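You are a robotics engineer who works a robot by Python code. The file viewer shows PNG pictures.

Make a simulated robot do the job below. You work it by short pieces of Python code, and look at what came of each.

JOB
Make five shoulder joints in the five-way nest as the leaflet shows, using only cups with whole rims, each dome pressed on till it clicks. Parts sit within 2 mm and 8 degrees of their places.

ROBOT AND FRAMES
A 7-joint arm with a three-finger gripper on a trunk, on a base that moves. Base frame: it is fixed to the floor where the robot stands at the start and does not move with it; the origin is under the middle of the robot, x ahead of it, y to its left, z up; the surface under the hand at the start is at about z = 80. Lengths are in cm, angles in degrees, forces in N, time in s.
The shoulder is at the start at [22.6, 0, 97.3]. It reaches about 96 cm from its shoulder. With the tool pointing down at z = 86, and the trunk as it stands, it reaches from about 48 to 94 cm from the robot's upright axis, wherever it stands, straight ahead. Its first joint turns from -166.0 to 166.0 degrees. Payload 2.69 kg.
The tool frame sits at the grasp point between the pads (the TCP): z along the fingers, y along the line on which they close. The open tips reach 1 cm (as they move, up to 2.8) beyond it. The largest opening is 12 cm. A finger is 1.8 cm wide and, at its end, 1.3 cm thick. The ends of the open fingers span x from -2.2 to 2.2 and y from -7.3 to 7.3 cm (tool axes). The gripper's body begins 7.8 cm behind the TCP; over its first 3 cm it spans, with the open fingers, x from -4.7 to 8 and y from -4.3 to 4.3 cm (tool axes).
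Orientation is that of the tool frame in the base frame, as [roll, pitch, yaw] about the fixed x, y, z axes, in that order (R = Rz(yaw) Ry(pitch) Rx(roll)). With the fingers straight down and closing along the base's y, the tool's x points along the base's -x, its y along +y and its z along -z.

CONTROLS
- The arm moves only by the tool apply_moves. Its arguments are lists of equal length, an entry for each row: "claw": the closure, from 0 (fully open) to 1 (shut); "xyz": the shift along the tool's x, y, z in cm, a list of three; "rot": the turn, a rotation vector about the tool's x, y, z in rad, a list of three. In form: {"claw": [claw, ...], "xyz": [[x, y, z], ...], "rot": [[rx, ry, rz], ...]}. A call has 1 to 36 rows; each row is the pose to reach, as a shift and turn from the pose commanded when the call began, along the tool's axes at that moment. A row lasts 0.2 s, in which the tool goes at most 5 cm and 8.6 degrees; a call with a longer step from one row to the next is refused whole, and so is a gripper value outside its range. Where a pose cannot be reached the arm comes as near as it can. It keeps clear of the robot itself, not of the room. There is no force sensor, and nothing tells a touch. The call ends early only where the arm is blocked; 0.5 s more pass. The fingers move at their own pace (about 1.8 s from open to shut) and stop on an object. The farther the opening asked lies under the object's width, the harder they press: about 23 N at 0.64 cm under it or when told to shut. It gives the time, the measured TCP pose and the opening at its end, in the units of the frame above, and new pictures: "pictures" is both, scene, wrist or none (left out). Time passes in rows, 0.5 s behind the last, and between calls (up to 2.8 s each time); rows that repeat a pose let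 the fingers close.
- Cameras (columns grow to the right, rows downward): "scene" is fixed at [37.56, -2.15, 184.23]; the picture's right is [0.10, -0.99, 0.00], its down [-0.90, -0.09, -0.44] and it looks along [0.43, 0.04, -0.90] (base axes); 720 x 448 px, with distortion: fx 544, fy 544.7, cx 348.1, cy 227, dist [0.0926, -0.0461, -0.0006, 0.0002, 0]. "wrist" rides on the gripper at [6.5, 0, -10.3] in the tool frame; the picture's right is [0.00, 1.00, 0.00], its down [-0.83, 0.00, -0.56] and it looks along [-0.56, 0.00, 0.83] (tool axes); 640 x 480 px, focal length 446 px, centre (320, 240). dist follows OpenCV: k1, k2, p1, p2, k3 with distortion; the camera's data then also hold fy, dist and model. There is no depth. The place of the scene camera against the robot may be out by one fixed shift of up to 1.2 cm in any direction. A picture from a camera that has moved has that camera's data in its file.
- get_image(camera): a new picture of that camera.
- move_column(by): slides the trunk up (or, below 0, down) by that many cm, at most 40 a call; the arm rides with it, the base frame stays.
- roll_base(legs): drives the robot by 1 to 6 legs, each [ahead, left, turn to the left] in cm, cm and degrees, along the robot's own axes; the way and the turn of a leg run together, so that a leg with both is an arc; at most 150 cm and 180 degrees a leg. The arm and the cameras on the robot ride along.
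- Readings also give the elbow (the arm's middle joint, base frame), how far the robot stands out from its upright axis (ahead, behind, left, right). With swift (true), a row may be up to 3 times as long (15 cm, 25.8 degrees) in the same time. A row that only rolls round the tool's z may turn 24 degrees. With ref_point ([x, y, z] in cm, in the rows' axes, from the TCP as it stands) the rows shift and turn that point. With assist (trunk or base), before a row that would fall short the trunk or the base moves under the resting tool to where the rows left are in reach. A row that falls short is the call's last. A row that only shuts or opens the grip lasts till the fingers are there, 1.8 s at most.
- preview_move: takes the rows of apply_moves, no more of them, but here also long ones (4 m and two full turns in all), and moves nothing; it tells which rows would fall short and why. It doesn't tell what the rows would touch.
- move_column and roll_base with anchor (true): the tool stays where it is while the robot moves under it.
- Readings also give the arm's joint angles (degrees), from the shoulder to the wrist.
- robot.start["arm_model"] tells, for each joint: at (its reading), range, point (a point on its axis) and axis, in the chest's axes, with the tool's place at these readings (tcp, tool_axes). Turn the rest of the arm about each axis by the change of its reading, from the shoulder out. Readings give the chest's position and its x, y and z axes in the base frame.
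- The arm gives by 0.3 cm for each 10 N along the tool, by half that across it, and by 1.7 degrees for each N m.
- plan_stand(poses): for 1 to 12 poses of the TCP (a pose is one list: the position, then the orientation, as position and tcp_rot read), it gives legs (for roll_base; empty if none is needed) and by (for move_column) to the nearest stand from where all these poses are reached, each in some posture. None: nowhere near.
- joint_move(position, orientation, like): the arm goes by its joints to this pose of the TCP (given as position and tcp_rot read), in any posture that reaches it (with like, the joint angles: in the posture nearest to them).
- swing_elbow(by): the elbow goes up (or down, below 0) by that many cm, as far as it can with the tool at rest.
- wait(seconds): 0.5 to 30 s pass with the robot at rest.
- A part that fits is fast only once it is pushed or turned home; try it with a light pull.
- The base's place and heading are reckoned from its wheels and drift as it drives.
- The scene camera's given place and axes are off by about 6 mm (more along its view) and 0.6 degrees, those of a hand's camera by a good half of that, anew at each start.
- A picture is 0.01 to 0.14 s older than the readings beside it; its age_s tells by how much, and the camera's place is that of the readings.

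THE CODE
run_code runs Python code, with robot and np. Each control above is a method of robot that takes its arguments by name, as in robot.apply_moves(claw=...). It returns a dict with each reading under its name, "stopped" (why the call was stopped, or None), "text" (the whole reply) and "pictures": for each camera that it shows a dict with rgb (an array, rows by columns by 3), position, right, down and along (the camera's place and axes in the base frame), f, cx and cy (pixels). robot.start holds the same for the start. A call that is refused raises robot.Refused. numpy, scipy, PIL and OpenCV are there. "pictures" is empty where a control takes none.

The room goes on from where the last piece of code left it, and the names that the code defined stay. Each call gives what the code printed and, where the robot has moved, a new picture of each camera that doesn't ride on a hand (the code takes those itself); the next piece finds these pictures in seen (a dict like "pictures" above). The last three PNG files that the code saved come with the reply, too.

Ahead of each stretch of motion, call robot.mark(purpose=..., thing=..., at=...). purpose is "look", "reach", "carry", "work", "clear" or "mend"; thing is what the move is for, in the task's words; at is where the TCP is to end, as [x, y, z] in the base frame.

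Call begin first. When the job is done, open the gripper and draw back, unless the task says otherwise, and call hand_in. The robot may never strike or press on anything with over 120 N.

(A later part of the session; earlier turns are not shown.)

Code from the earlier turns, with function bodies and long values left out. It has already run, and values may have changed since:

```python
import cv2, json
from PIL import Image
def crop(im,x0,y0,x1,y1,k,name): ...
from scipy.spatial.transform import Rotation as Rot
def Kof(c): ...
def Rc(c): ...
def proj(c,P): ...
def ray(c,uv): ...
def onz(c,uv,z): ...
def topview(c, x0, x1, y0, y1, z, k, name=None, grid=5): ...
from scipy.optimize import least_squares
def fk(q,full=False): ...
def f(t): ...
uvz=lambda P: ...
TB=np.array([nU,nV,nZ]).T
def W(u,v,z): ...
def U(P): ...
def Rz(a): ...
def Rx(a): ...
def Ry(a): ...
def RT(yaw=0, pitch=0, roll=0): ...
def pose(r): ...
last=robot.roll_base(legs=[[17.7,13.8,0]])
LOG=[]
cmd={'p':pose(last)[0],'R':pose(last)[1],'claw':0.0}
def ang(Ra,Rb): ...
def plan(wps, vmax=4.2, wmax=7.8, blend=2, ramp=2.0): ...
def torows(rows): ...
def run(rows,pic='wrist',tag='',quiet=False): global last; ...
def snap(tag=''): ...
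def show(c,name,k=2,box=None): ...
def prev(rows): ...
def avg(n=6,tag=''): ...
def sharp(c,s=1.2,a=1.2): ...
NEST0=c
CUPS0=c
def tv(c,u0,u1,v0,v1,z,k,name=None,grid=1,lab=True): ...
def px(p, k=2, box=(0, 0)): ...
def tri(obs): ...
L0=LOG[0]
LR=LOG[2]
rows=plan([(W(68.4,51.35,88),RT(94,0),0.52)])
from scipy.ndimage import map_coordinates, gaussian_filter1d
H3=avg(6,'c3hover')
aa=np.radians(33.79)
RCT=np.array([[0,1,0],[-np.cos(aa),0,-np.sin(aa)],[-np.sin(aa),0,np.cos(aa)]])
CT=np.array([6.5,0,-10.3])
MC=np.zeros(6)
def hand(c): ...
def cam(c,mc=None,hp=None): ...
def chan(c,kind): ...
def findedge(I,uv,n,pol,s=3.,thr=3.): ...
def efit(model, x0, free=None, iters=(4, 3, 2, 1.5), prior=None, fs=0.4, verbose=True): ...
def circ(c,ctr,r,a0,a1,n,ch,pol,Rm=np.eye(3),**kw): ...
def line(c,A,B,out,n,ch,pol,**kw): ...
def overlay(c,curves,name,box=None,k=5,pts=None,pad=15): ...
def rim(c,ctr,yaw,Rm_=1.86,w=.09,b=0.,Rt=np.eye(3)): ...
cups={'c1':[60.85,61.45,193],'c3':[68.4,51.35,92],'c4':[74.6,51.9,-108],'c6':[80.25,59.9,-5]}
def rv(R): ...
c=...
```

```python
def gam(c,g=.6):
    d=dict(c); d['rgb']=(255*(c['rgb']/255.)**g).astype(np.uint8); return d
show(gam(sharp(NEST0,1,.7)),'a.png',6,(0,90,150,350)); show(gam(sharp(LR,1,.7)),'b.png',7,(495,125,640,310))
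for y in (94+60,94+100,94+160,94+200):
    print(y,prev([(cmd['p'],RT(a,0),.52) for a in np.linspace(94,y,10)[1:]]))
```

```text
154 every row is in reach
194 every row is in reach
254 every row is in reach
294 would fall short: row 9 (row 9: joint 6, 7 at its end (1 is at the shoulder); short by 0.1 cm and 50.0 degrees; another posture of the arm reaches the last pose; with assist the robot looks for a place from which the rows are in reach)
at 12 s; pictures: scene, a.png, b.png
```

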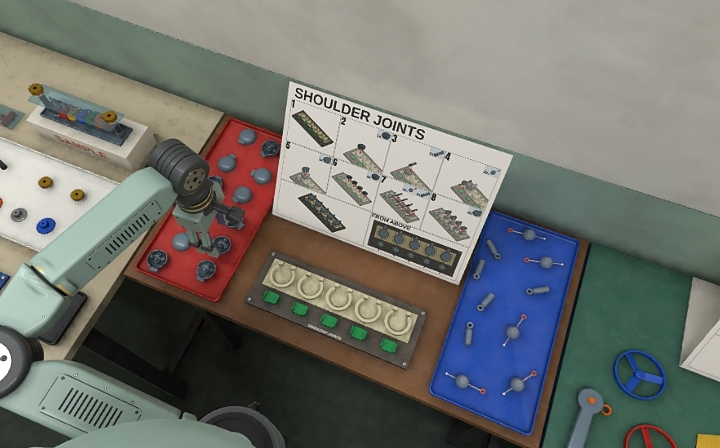

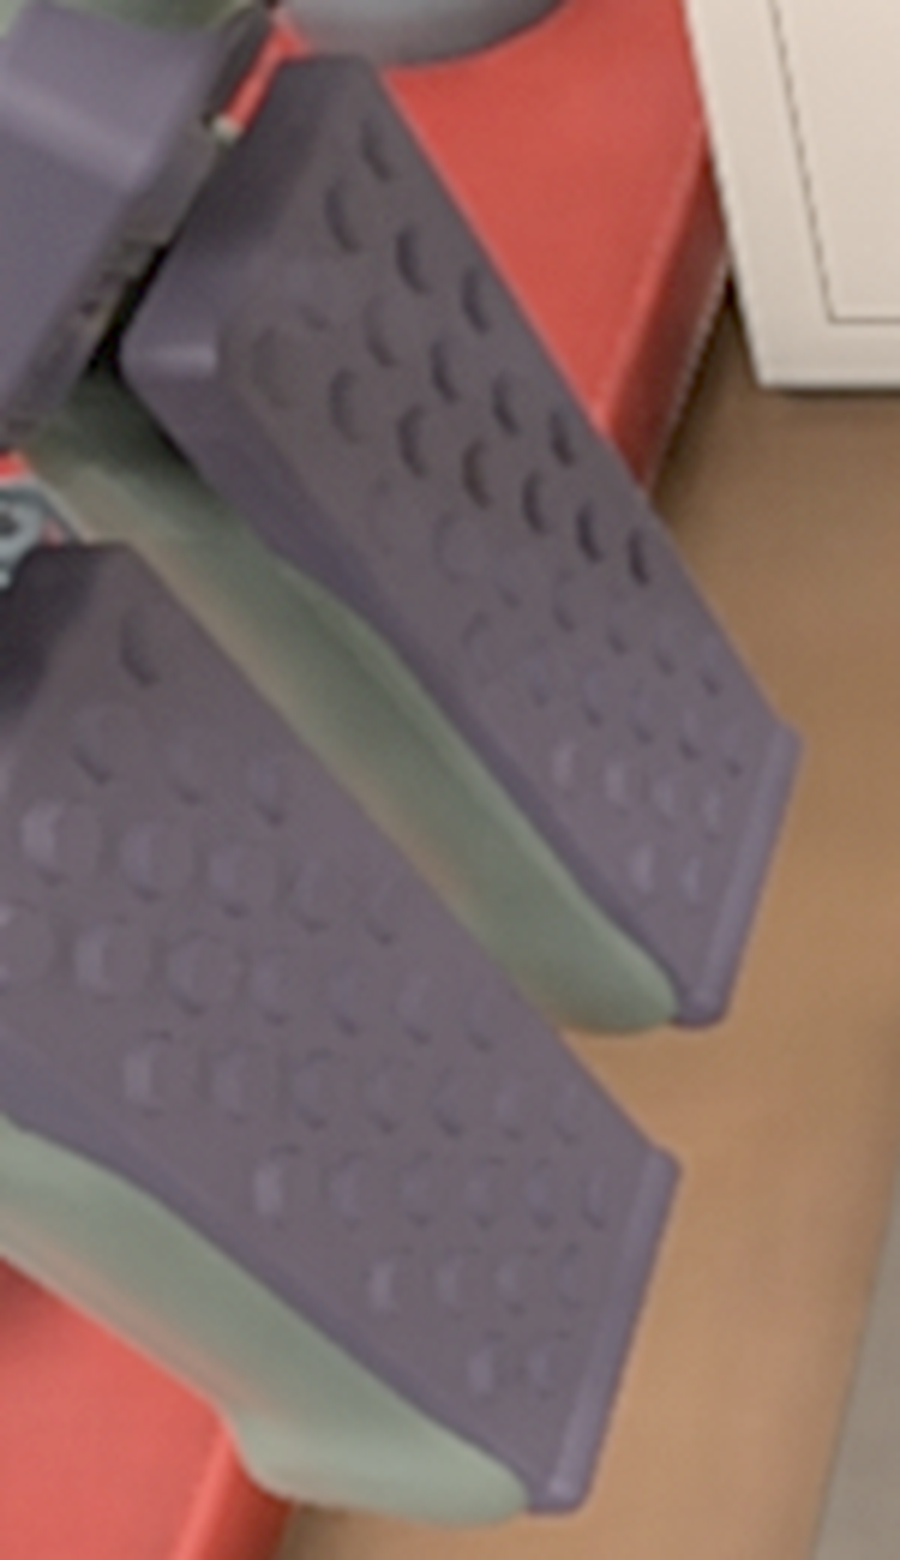

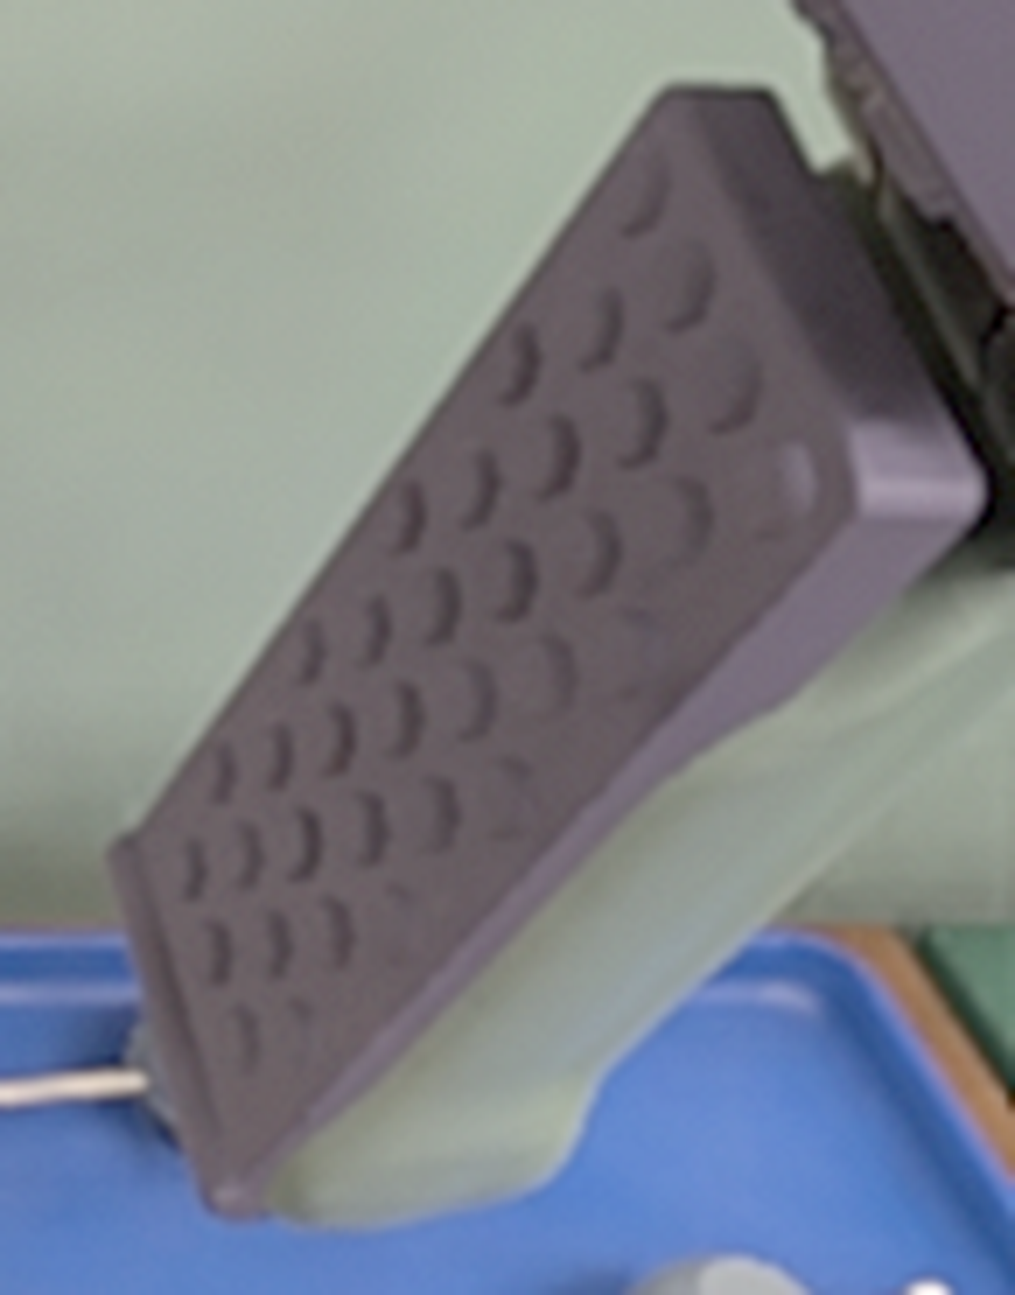

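```python
tipsO=np.vstack([px([(803,738),(722,1020),(683,1165),(580,1510)],6,(0,90)),px([(108,852),(208,1210)],7,(495,125))])
tipsH=np.vstack([px([(680,710),(642,1025),(622,1175),(580,1555)],7,(140,140)),px([(117,725),(157,1062)],7,(385,170))])
def toolcam(mc):
    Rm=(Rot.from_rotvec(np.radians(mc[:3])).as_matrix()@RCT.T).T
    return dict(position=CT+mc[3:6],right=Rm[0],down=Rm[1],along=Rm[2],f=446.1,cx=320.,cy=240.)
def tippts(w,z,s,h): return np.array([[-s-h,w/2,z],[-s+h,w/2,z],[s-h,w/2,z],[s+h,w/2,z],[-h,-w/2,z],[h,-w/2,z]])
def r_(x):
    mc=x[:6]; tc=toolcam(mc)
    return np.r_[(proj(tc,tippts(12.03+x[9],.97,x[7],x[8]))-tipsO).ravel()/.4,(proj(tc,tippts(5.73+x[9],x[6],x[7],x[8]))-tipsH).ravel()/.4,mc[:3]/.3,mc[3:]/.3,x[9]/.05]
s=least_squares(r_,[0,0,0,0,0,0,2.5,1.3,.8,0]); print(s.x.round(3),np.sqrt(np.diag(np.linalg.inv(s.jac.T@s.jac))).round(3),s.fun.round(1))
```

```text
[ 0.092 -0.051  0.102  0.202 -0.031 -0.47   2.665  1.31   0.898  0.07 ] [0.188 0.229 0.101 0.046 0.058 0.043 0.023 0.006 0.005 0.024] [ 0.1 -0.8 -0.   0.   0.9  0.9 -0.3 -0.3  0.5  0.5 -0.8 -0.9 -0.2 -0.7
 -0.5  1.4 -0.8 -0.9  0.4  0.4  0.5  0.8  0.2 -0.3  0.3 -0.2  0.3  0.7
 -0.1 -1.6  1.4]
at 12 s; pictures: none, as the robot has not moved
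```

```python
MC=s.x[:6].copy()
DR0=Rot.from_rotvec([0,0,np.radians(0.23)]).as_matrix()  # given camera's fixed twist, in tool axes
def hp(c):
    p,Rh=hand(c); Rh=Rh@DR0
    pc=np.array(c['position'])-Rh@np.array([6.45,-.08,-10.3])
    return .5*c['cmd'][0]+.25*pc+.25*c['tcp'],Rh
def C(c,mc=None): return cam(c,mc,hp(c))
for c in [L0,LR,NEST0,CUPS0,H3]: p,Rh=hp(c); print(c['tag'],U(p-c['cmd'][0]).round(2),rv(Rh@c['R'].T))
def nestfr(x):  # u0,v0 (station 3), psi, pitch
    Rn=Rz(x[2]); return Rn,[np.array([x[0],x[1],0])+Rn@np.array([0,(2-i)*x[3],0]) for i in range(5)]
def m_nest(x,views):
    Rn,st=nestfr(x); cs=[]
    for c,ids in views:
        for i in ids:
            ctr=st[i]+[0,0,x[4]]
            cs.append(circ(c,ctr,x[5],60,300,50,'L',-1,Rn,thr=2)); cs.append(circ(c,ctr,x[6],50,310,50,'L',1,Rn,thr=2))
    return cs
def m_all(x):
    mc=x[7:13]; cs=m_nest(x,[(C(NEST0,mc),[0,1,2]),(C(L0,mc),[4])])
    a,b=C(CUPS0,mc),C(H3,mc)
    for k,nm in enumerate(['c1','c3','c4','c6']):
        ctr=[x[15+2*k],x[16+2*k],x[13]]
        cs+=rim(a,ctr,cups[nm][2],x[14],.1)
        if k: cs+=rim(b,ctr,cups[nm][2],x[14],.1)
    return cs
MC0=MC.copy()
def pri(x): return np.r_[(x[7:10]-MC0[:3])/.2,(x[10:13]-MC0[3:])/.05]*3
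x0=np.r_[66.8,24.4,-.3,6.0,82.7,2.5,1.95,MC0,82.3,1.86,60.7,61.45,68.25,51.3,74.4,51.8,80.05,59.85]
x=efit(m_all,x0,iters=(7,6,5,3,2,2),prior=pri,fs=1.0); XA=x; print(x.round(3))
overlay(NEST0,m_all(x),'a.png'); overlay(L0,m_all(x),'b.png'); overlay(H3,m_all(x),'c.png')
```

```text
afterbase [ 0.01 -0.01 -0.01] [-0.02 -0.    0.03]
leafR [ 0.    0.04 -0.06] [0.06 0.03 0.15]
nest [-0.03 -0.02  0.04] [-0.06 -0.01 -0.02]
cups [-0.03 -0.03  0.05] [-0.03 -0.   -0.01]
c3hover [-0.    0.01 -0.02] [0.03 0.05 0.03]
n 1162 of 1240 med 0.153 inl 0.95
[ 6.6772e+01  2.4260e+01 -6.4200e-01  6.0140e+00  8.2702e+01  2.5180e+00
  1.9490e+00  2.1000e-02 -7.0000e-03  6.9400e-01  2.0200e-01 -2.4000e-02
 -4.7000e-01  8.1867e+01  1.9080e+00  6.0788e+01  6.1575e+01  6.8397e+01
  5.1091e+01  7.4713e+01  5.1522e+01  8.0681e+01  5.9654e+01]
at 12 s; pictures: a.png, b.png, c.png
```

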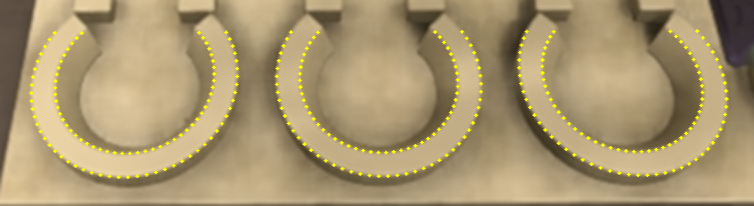

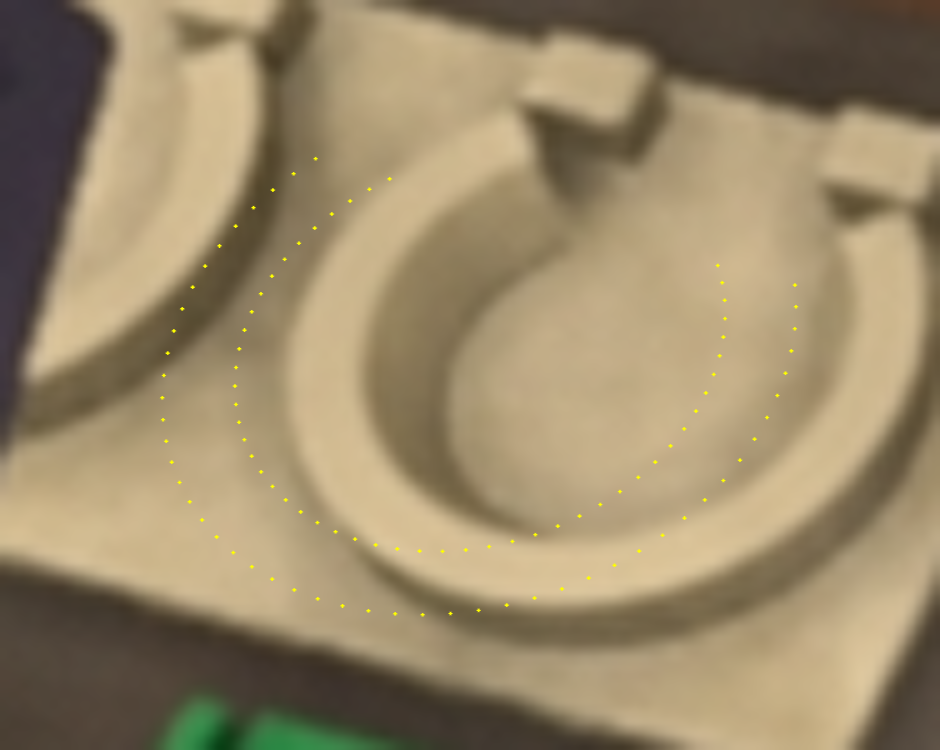

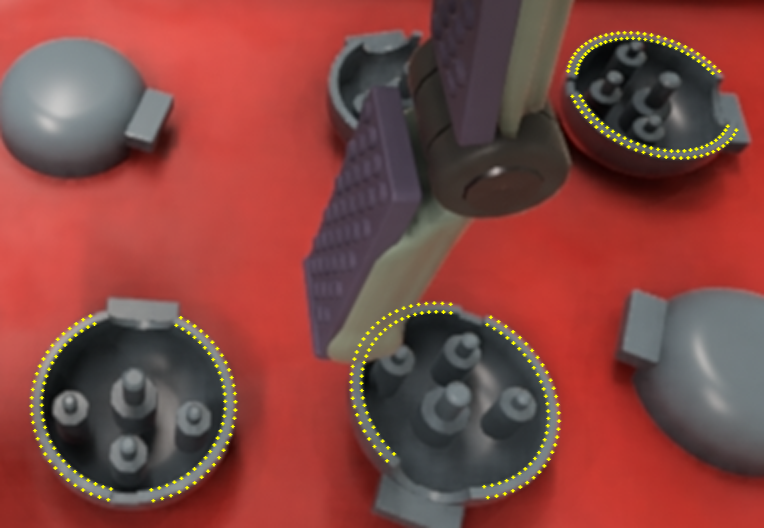

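```python
def Cd(c,mc,d):
    p,Rh=hp(c); return cam(c,mc,(p+TB@d[:3],Rot.from_rotvec(TB@np.radians(d[3:6])).as_matrix()@Rh))
def m_all(x):
    mc=x[7:13]; D=x[23:].reshape(-1,6); cs=m_nest(x,[(Cd(NEST0,mc,D[0]),[0,1,2]),(Cd(L0,mc,D[1]),[4])])
    a,b=Cd(CUPS0,mc,D[2]),Cd(H3,mc,D[3])
    for k,nm in enumerate(['c1','c3','c4','c6']):
        ctr=[x[15+2*k],x[16+2*k],x[13]]
        cs+=rim(a,ctr,cups[nm][2],x[14],.11)
        if k: cs+=rim(b,ctr,cups[nm][2],x[14],.1)
    return cs
def pri(x): return np.r_[(x[7:10]-MC0[:3])/[.2,.23,.12],(x[10:13]-MC0[3:])/.05,(x[23:].reshape(-1,6)/[.05,.05,.05,.07,.07,.07]).ravel()]*1.0
x0=np.r_[67.0,24.1,-.3,6.15,82.2,2.57,1.99,MC0,XA[13:23],np.zeros(24)]
x=efit(m_all,x0,free=range(7),iters=(8,8,5,3),fs=1.0)
x=efit(m_all,x,iters=(4,3,2,2),prior=pri,fs=1.0); XA=x; np.set_printoptions(suppress=True,linewidth=150); print(x[:7].round(3),x[7:13].round(3),x[13:23].round(3)); print(x[23:].reshape(-1,6).round(2))
overlay(NEST0,m_all(x),'a.png'); overlay(L0,m_all(x),'b.png'); overlay(CUPS0,m_all(x),'c.png')
```

```text
n 1179 of 1240 med 0.525 inl 0.56
n 1220 of 1240 med 0.122 inl 0.99
[67.138 24.047 -0.015  6.194 82.1    2.594  2.007] [ 0.032  0.051  0.089  0.199 -0.106 -0.47 ] [81.831  1.911 60.706 61.529 68.426 51.106 74.745 51.605 80.628 59.806]
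[[ 0.01  0.    0.01  0.01 -0.    0.01]
 [-0.01 -0.   -0.01 -0.01  0.01  0.01]
 [-0.01 -0.02  0.   -0.    0.01 -0.02]
 [ 0.01  0.02 -0.    0.01  0.01  0.01]]
at 12 s; pictures: a.png, b.png, c.png
```

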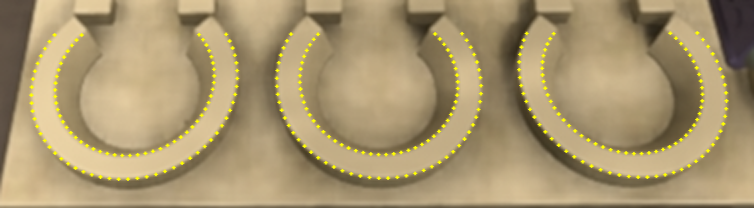

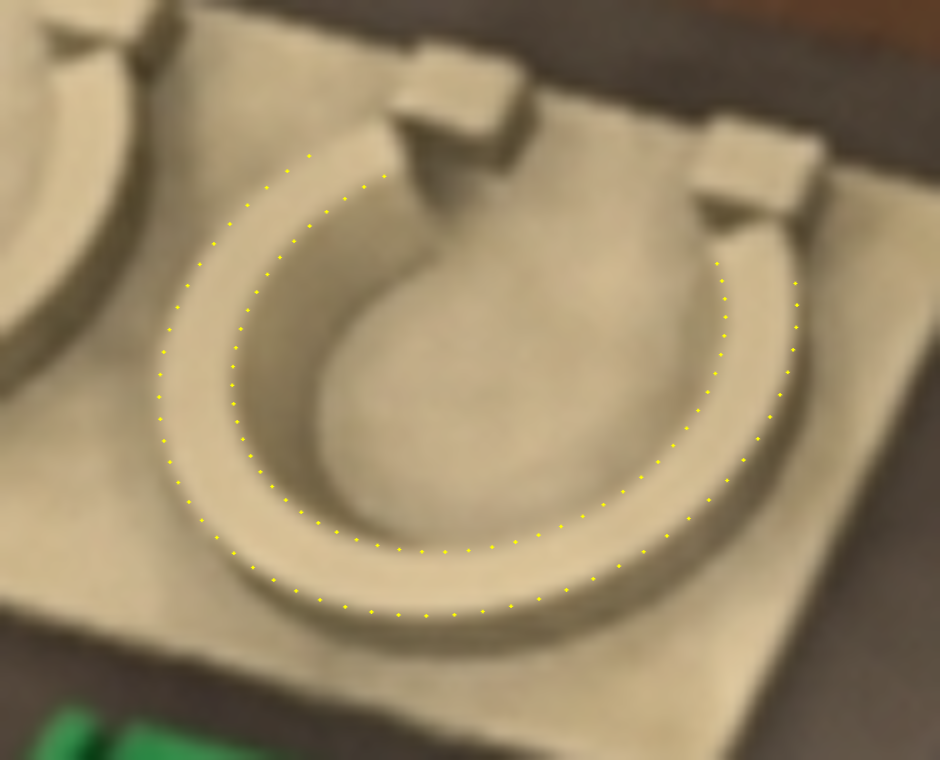

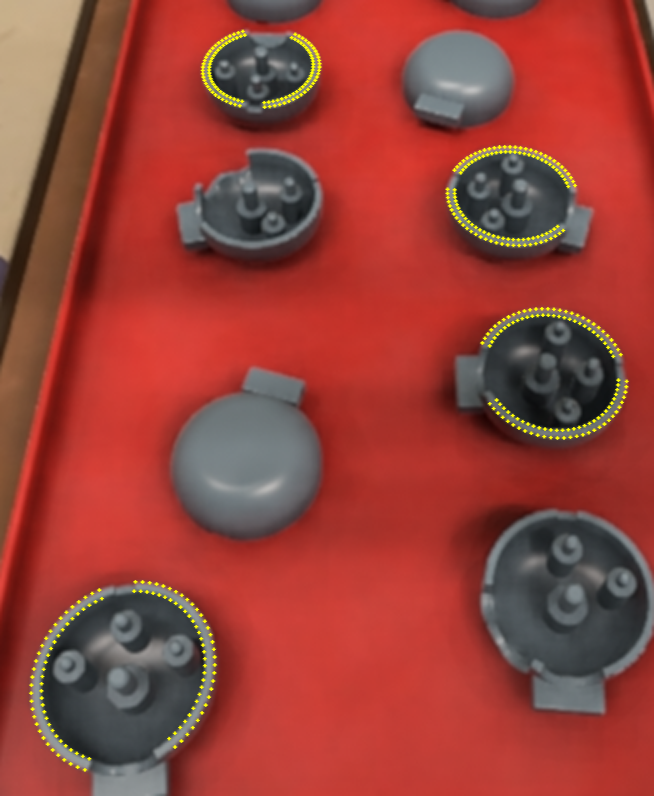

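```python
MC=XA[7:13].copy()
a,b=C(CUPS0),C(H3)
ctr=np.array([68.426,51.106,81.83])
for nm,p1,p2 in [('cpin',(487,385),(634,665)),('csh',(463,462),(633,686)),('fpin',(692,390),(628,731)),('fsh',(675,437),(628,742)),('spin',(540,222),(694,697)),('ssh',(532,257),(694,705)),('spin2',(583,572),(570,688)),('ssh2',(577,603),(570,695)),('tab',(72,358),(679,589)),('tab2',(80,590),(609,585))]:
    P,e=tri([(a,px(p1,9,(350,220))),(b,px(p2))]); print(nm,(Rz(-92)@(U(P)-ctr)).round(2),e)
a,b=C(NEST0),C(L0)
show(sharp(NEST0,1,.7),'a.png',6,(165,245,415,445)); show(sharp(L0,1,.7),'b.png',8,(110,195,265,355)); show(sharp(H3,1,.7),'c.png',5,(255,270,640,420))
```

```text
cpin [ 0.18 -0.01  0.49] [array([-0., -0.]), array([-0.,  0.])]
csh [ 0.15 -0.   -0.48] [array([-0.5, -0.4]), array([-0.6,  0.6])]
fpin [-1.07  0.05  0.4 ] [array([-0.4, -0.3]), array([-0.5,  0.5])]
fsh [-1.09  0.04 -0.18] [array([-0.5, -0.5]), array([-0.7,  0.7])]
spin [-0.36 -1.2   0.36] [array([-0.4, -0.4]), array([-0.5,  0.5])]
ssh [-0.37 -1.21 -0.05] [array([-0.3, -0.3]), array([-0.4,  0.4])]
spin2 [-0.25  1.2   0.33] [array([-0.4, -0.3]), array([-0.5,  0.5])]
ssh2 [-0.26  1.22 -0.  ] [array([-0.3, -0.3]), array([-0.4,  0.4])]
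tab [ 2.46 -0.93 -0.65] [array([-0.5, -0.5]), array([-0.7,  0.6])]
tab2 [ 2.55  0.62 -0.77] [array([-0.3, -0.3]), array([-0.3,  0.3])]
at 12 s; pictures: a.png, b.png, c.png
```

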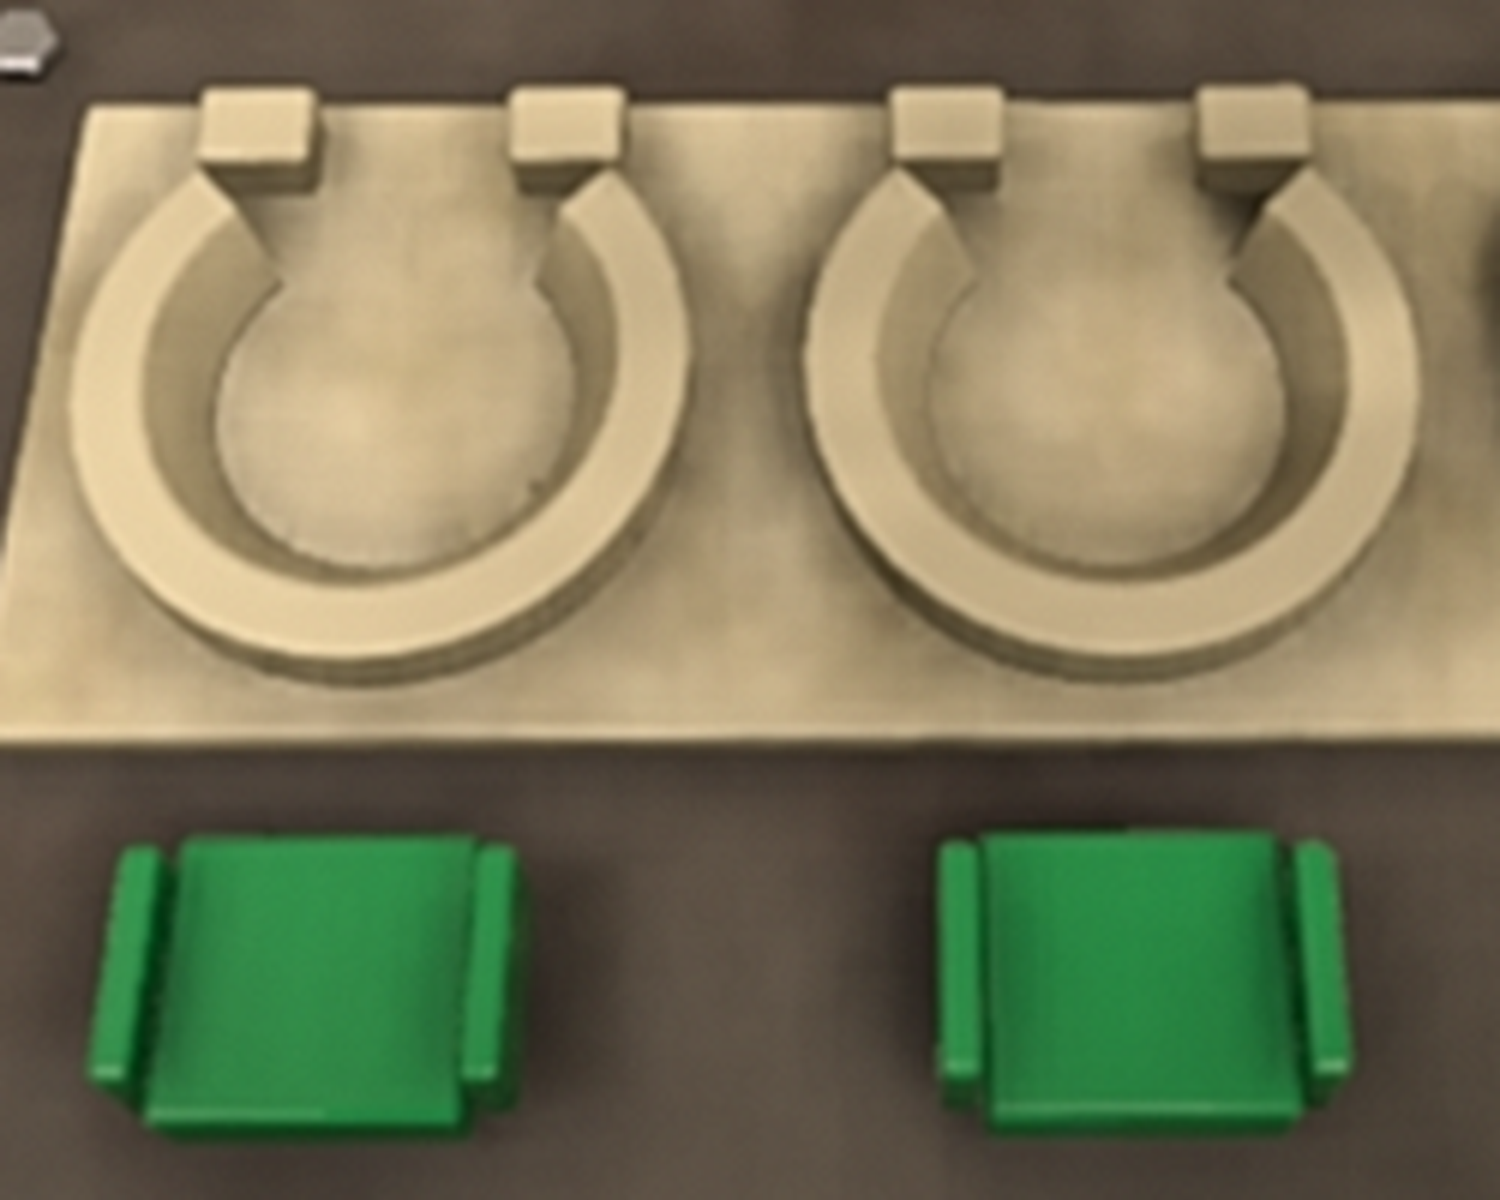

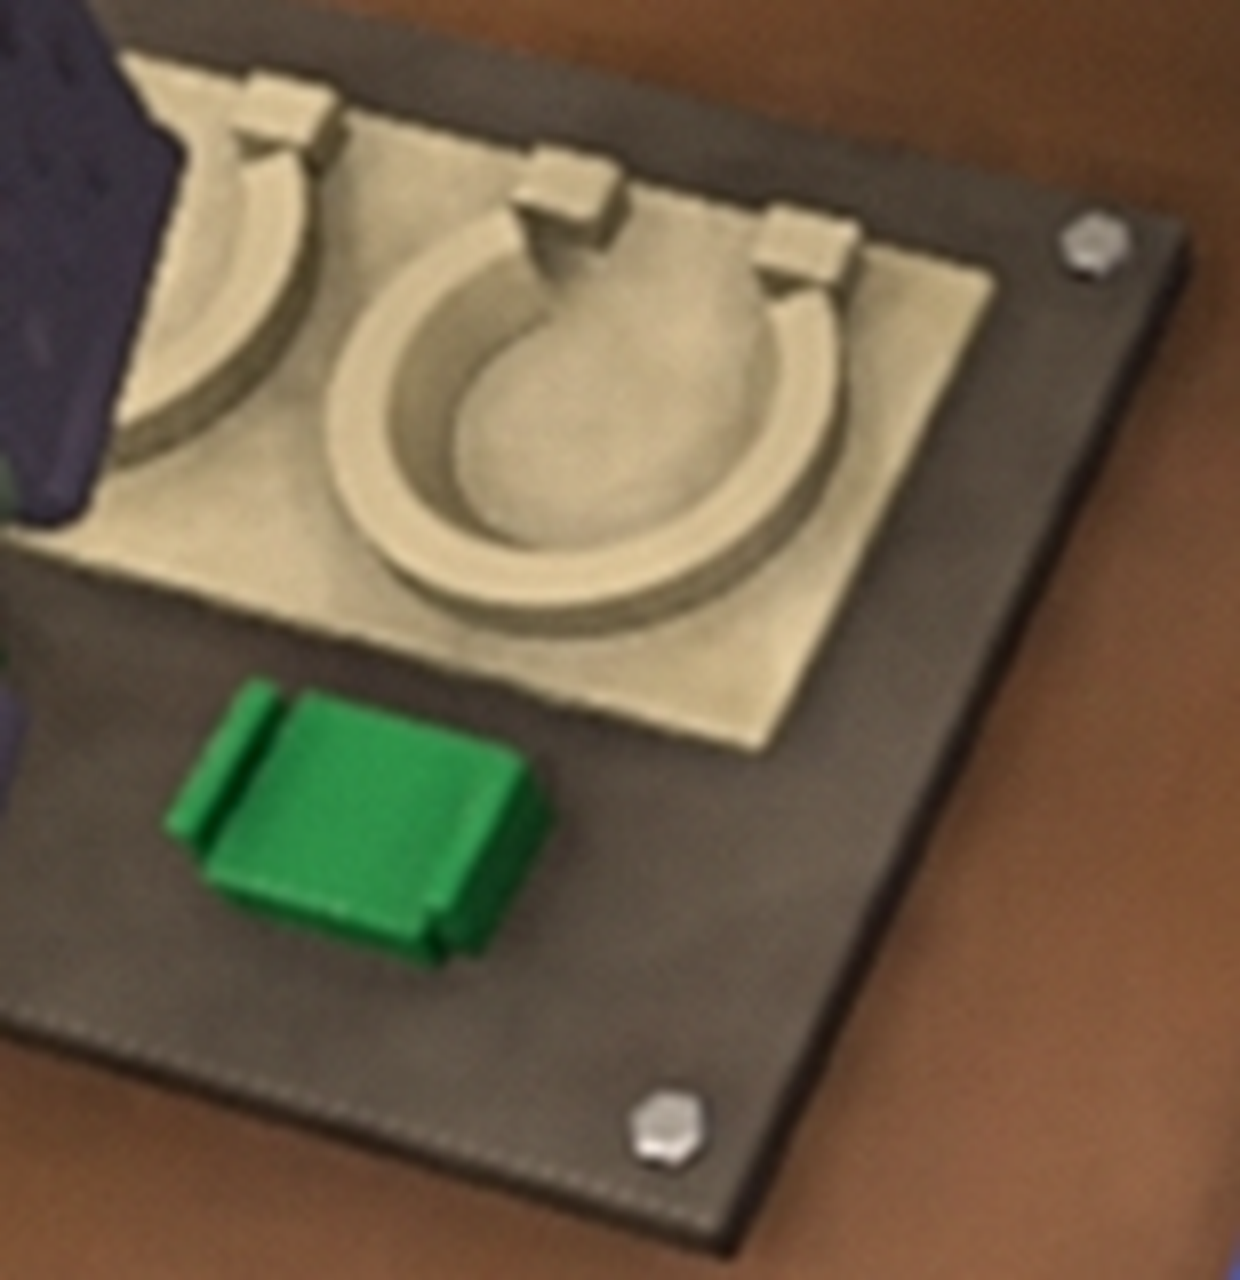

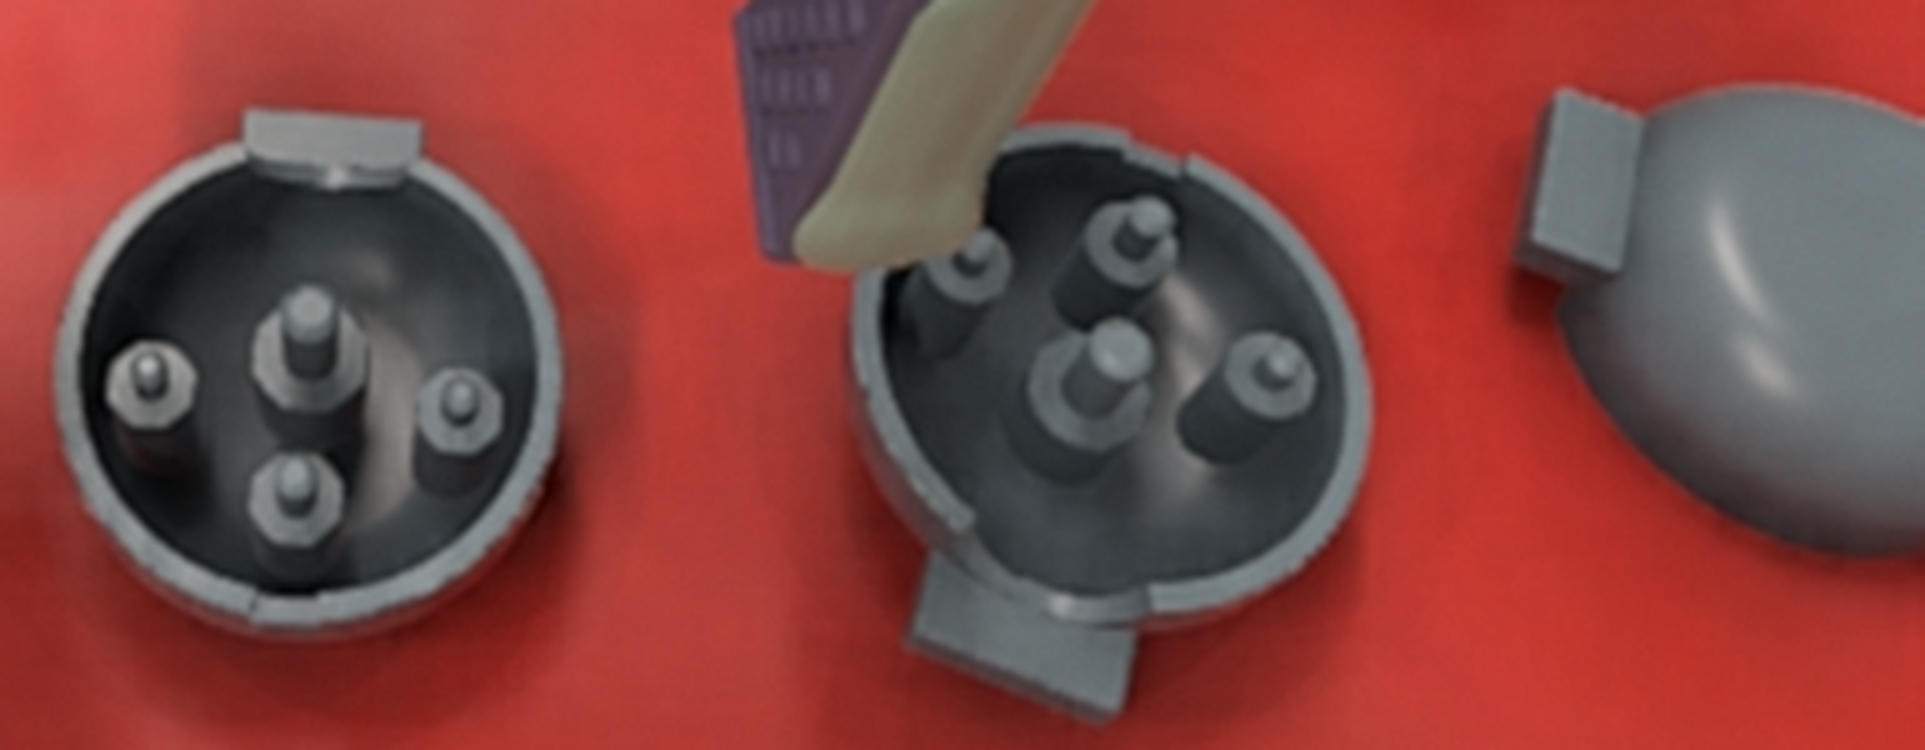

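```python
CP=dict(cx=.17,cz=-.48,cr=.45,fx=-1.08,fz=-.18,fr=.35,sx=-.32,sy=1.21,sz=-.02,sr=.34,tx=2.52,tz=-.7,tw=.78)
def cupcurves(c,ctr,Rk,cp=None,Rm_=1.91,w=.1,tab=True,mask=None,side=True):
    cp=cp or CP; ctr=np.array(ctr,float); cs=[]; kw={} if mask is None else dict(mask=mask)
    for a0,a1 in ((30,168),(192,330)):
        cs.append(circ(c,ctr,Rm_+w,a0,a1,30,'G',-1,Rk,**kw)); cs.append(circ(c,ctr,Rm_-w,a0,a1,30,'G',1,Rk,**kw))
    cpos=Rk.T@(U(c['position'])-ctr)
    for (x,y,z,r) in [(cp['cx'],0,cp['cz'],cp['cr']),(cp['fx'],0,cp['fz'],cp['fr'])]+([(cp['sx'],cp['sy'],cp['sz'],cp['sr']),(cp['sx'],-cp['sy'],cp['sz'],cp['sr'])] if side else []):
        a=np.degrees(np.arctan2(cpos[1]-y,cpos[0]-x))
        cs.append(circ(c,ctr+Rk@[x,y,z],r,a-125,a+125,16,'G',-1,Rk,**kw))
    if tab:
        for sg in (1,-1): cs.append(line(c,ctr+Rk@[2.1,sg*cp['tw'],cp['tz']],ctr+Rk@[2.45,sg*cp['tw'],cp['tz']],Rk@[0,sg,0],4,'G',-1,**kw))
        cs.append(line(c,ctr+Rk@[cp['tx'],-.6,cp['tz']],ctr+Rk@[cp['tx'],.6,cp['tz']],Rk@[1,0,0],10,'G',-1,**kw))
    return cs
keys=list(CP)
def m(x):
    cp=dict(zip(keys,x[:13])); cs=[]
    for k,(c,nm) in enumerate(vs): cs+=cupcurves(c,x[13+4*k:16+4*k],Rz(x[16+4*k]),cp)
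    return cs
a,b=C(CUPS0),C(H3)
vs=[(a,'c1'),(a,'c3'),(a,'c4'),(b,'c3'),(b,'c4')]
cups={'c1':[60.706,61.529,81.83,191],'c3':[68.426,51.106,81.83,89.3],'c4':[74.745,51.605,81.83,-107],'c6':[80.628,59.806,81.83,-3]}
x=efit(m,np.r_[[CP[k] for k in keys],np.concatenate([cups[n] for _,n in vs])],iters=(3,2,1.5,1.5)); CP=dict(zip(keys,x[:13].round(3))); print(CP); print(x[13:].reshape(-1,4).round(3))
overlay(H3,m(x),'a.png')
# nest details
XN=XA[:7].copy(); Rn,ST=nestfr(XN)
def m2(x):
    cs=[]
    for c,ids in [(C(NEST0),[0,1,2]),(C(L0),[4])]:
        for i in ids:
            s0=ST[i]
            cs.append(circ(c,s0+[0,0,x[0]],x[1],45,110,14,'L',-1,Rn,thr=1.5)); cs.append(circ(c,s0+[0,0,x[0]],x[1],250,315,14,'L',-1,Rn,thr=1.5))
            cs.append(circ(c,s0+[0,0,x[0]],2.6,150,210,14,'L',1,Rn,thr=1.5))
    return cs
x2=efit(m2,[81.1,1.55],iters=(3,2,1.5)); print('floor z, bottom radius',x2)
overlay(NEST0,m2(x2),'b.png')
A_=C(NEST0);B_=C(L0)
def pair(p0,i,p4):
    B2=dict(B_); B2['position']=B_['position']+TB@(ST[i]-ST[4]); P,e=tri([(A_,px(p0,6,(165,245))),(B2,px(p4,8,(110,195)))]); return (U(P)-ST[i]).round(2),e
for nm,p0,p4 in [('postL farL',(893,88),(537,147)),('postL nearR',(1002,160),(600,210)),('postR nearL',(1200,158),(752,257)),('postR farR',(1305,85),(862,225)),('sad farL',(982,834),(305,690)),('sad nearL',(990,1108),(205,875)),('wallL far',(942,845),(252,680)),('wallL near',(942,1068),(165,825)),('wallR near',(1352,1065),(455,915))]:
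    print(nm,*pair(p0,1,p4))
```

```text
n 958 of 1010 med 0.149 inl 0.97
{'cx': np.float64(0.201), 'cz': np.float64(-0.435), 'cr': np.float64(0.469), 'fx': np.float64(-1.057), 'fz': np.float64(-0.165), 'fr': np.float64(0.361), 'sx': np.float64(-0.301), 'sy': np.float64(1.212), 'sz': np.float64(-0.022), 'sr': np.float64(0.342), 'tx': np.float64(2.514), 'tz': np.float64(-0.646), 'tw': np.float64(0.796)}
[[  60.72    61.548   81.819  188.071]
 [  68.396   51.142   81.906   88.896]
 [  74.688   51.639   81.905 -109.17 ]
 [  68.412   51.101   81.804   88.908]
 [  74.727   51.581   81.862 -109.288]]
n 155 of 168 med 0.142 inl 0.94
floor z, bottom radius [81.33871163  1.5311286 ]
postL farL [ 2.64  1.86 82.14] [array([-0. ,  0.2]), array([ 0. , -0.1])]
postL nearR [ 2.05  0.88 82.01] [array([-0. ,  1.7]), array([ 0.3, -1. ])]
postR nearL [ 2.05 -0.89 81.95] [array([-0. ,  0.9]), array([ 0.2, -0.5])]
postR farR [ 2.74 -1.88 82.04] [array([0. , 0.6]), array([ 0.1, -0.4])]
sad farL [-3.92  1.16 81.84] [array([-0.1,  0.5]), array([ 0.2, -0.3])]
sad nearL [-5.92  1.13 81.74] [array([ 0. , -0.2]), array([-0.1,  0.1])]
wallL far [-4.12  1.47 82.24] [array([-0.1,  0.4]), array([ 0.1, -0.2])]
wallL near [-5.73  1.49 82.23] [array([ 0., -0.]), array([-0.,  0.])]
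wallR near [-5.7  -1.51 82.07] [array([ 0. , -0.4]), array([-0.1,  0.2])]
at 12 s; pictures: a.png, b.png
```

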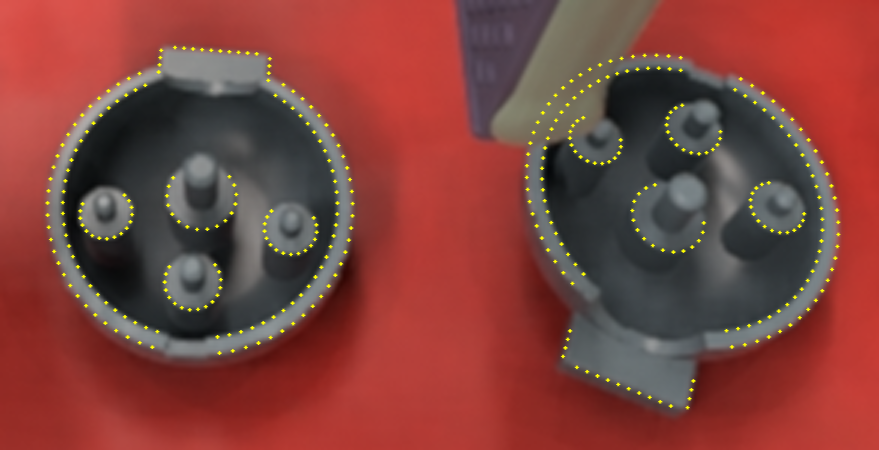

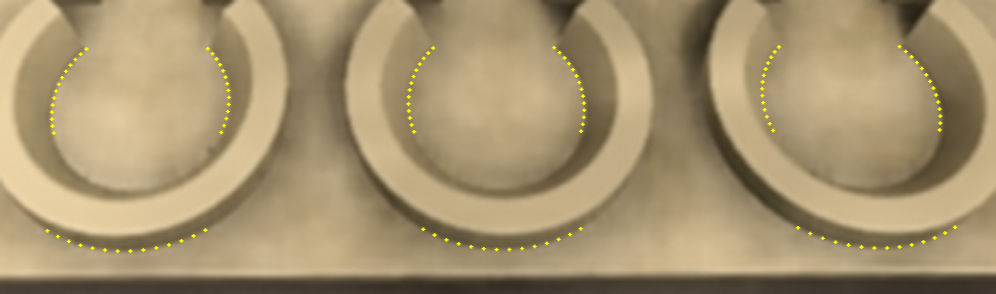

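```python
def cl(w): return float(np.clip(1-(w+.04)/12.03,0,1))
def ext(w): return 2.78-5.95+np.sqrt(5.95**2-(w/2-1.75)**2)
def grip(w,n=1):
    return [(cmd['p'].copy(),cmd['R'].copy(),cl(w))]*n
def fitcup(c,x0,iters=(5,3,2,1.5),tilt=False,mask=None,name=None,zfix=False,**kw):
    cc=C(c); x0=np.r_[x0,0,0][:6]
    f=lambda x: cupcurves(cc,x[:3],Rx(x[4])@Ry(x[5])@Rz(x[3]),mask=mask,**kw)
    free=[0,1,3] if zfix else [0,1,2,3]
    x=efit(f,x0,free=free,iters=iters,verbose=not tilt)
    if tilt: x=efit(f,x,iters=(2,1.5))
    if name: overlay(c,f(x),name)
    return x
tgt=W(68.412,51.101,84.0)
robot.mark(purpose='reach',thing='cup 1 (whole rim)',at=tgt.tolist())
rows=plan([(tgt+[0,0,1.6],RT(88.9),cl(4.65),2.0),(tgt,None,None,1.0)])
run(rows,pic=None,tag='down'); c=avg(3,'c3down'); show(c,'a.png')
print(fitcup(c,cups['c3'],name='b.png').round(3))
```

```text
down t 13.4 uvz [68.38 51.05 84.11] err [-0.03 -0.05  0.11] rerr [ 0.1 -0.   0.2] w 4.75 q [-80.1, 106.1, 84.2, 115.4, 73.1, 88.3, 72.0] elb [ 33.  59. 108.] trunk [-55.0, 6.3]
noise 3.8256302
n 195 of 202 med 0.205 inl 0.95
[68.409 51.169 81.795 88.896  0.     0.   ]
at 13 s; pictures: scene, a.png, b.png
```

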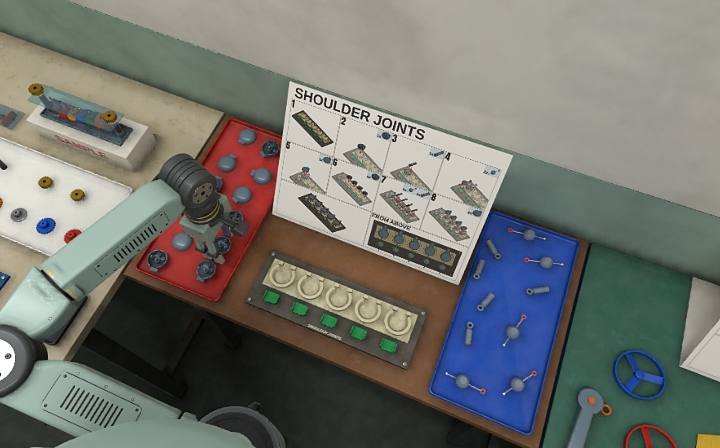

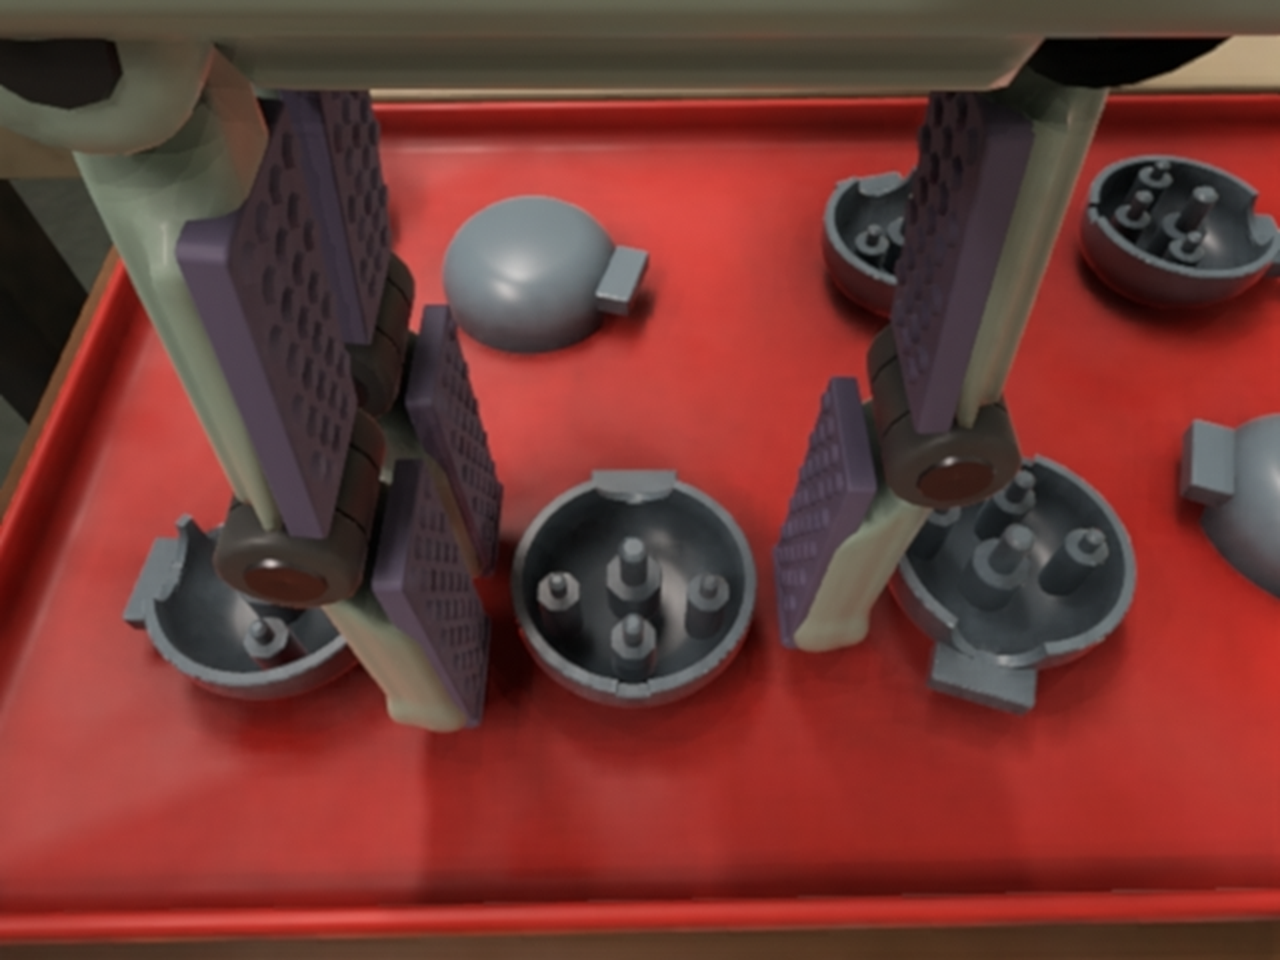

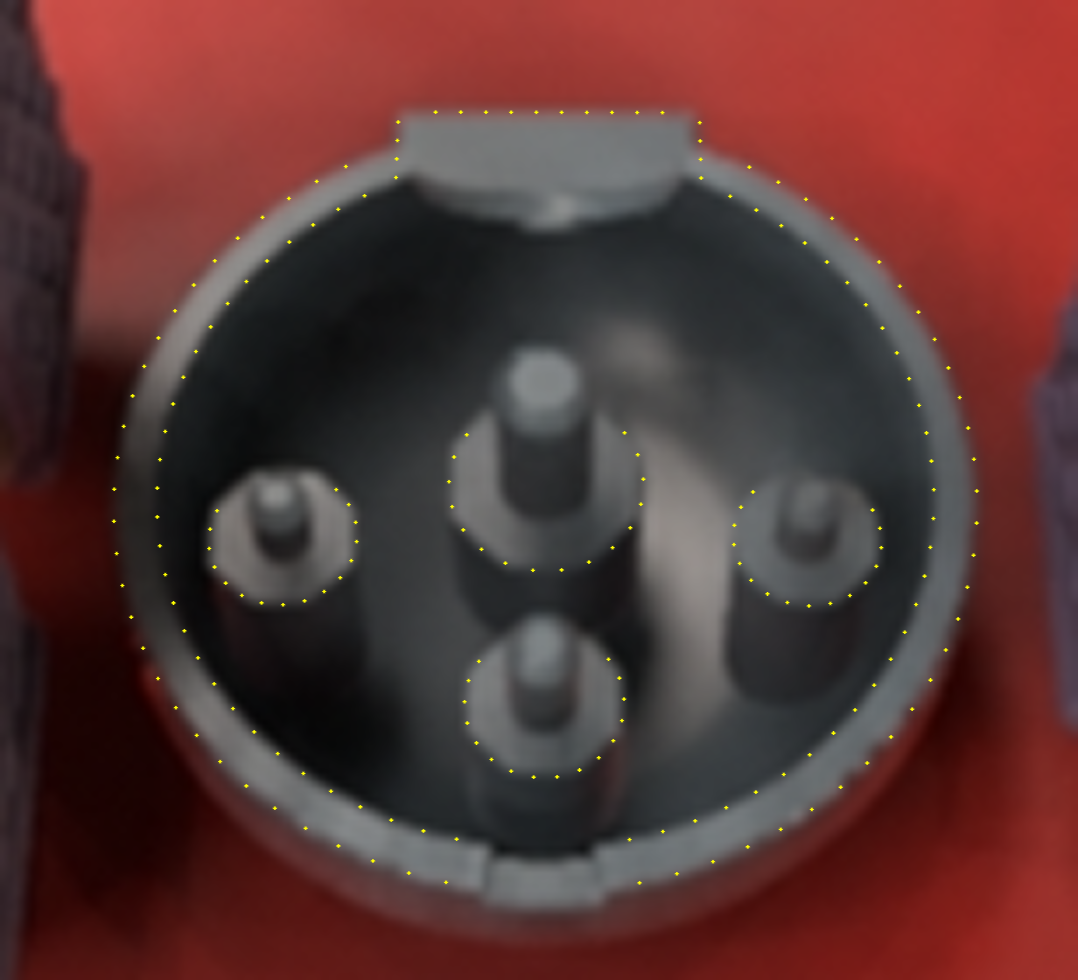

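```python
robot.mark(purpose='reach',thing='cup 1 (whole rim)',at=cmd['p'].tolist())
run(grip(3.25),pic=None,tag='close')
c=avg(2,'c3held'); xh=fitcup(c,[68.41,51.15,81.8,88.9],tilt=True,name='b.png'); print(xh.round(3))
assert 3.5<last['width']<4.2
Rn,ST=nestfr(XN); print(np.round(ST,2))
hov=W(ST[0][0],ST[0][1],87.3)
robot.mark(purpose='carry',thing='cup 1 into the first place of the nest',at=W(ST[0][0],ST[0][1],85.1).tolist())
p=cmd['p']
rows=plan([(p+[0,0,3.0],None,None,1.8),(p*.8+hov*.2+[0,0,4.6],RT(70),None),(hov+[0,0,1.5],RT(3),None),(hov,RT(0),None,1.5)])
print(len(rows),prev(rows))
run(rows,pic=None,tag='hover'); c=avg(2,'s1hover'); show(c,'a.png')
```

```text
close t 14.5 uvz [68.38 51.04 84.1 ] err [-0.03 -0.06  0.1 ] rerr [0.  0.  0.2] w 3.97 q [-80.1, 106.1, 84.3, 115.4, 73.1, 88.3, 72.0] elb [ 33.  59. 108.] trunk [-55.0, 6.3]
noise 0.43350747
n 184 of 202 med 0.228 inl 0.87
[68.424 51.17  81.824 88.993  0.023  0.751]
[[67.14 36.43  0.  ]
 [67.14 30.24  0.  ]
 [67.14 24.05  0.  ]
 [67.14 17.85  0.  ]
 [67.13 11.66  0.  ]]
16 every row is in reach
hover t 18.1 uvz [67.13 36.28 87.18] err [-0.02 -0.15 -0.12] rerr [ 0.   0.3 -0.2] w 3.91 q [-68.4, 100.2, 71.5, 128.6, 70.2, 97.9, 133.9] elb [ 40.  59. 105.] trunk [-55.0, 6.3]
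noise 4.756568
at 18 s; pictures: scene, b.png, a.png
```

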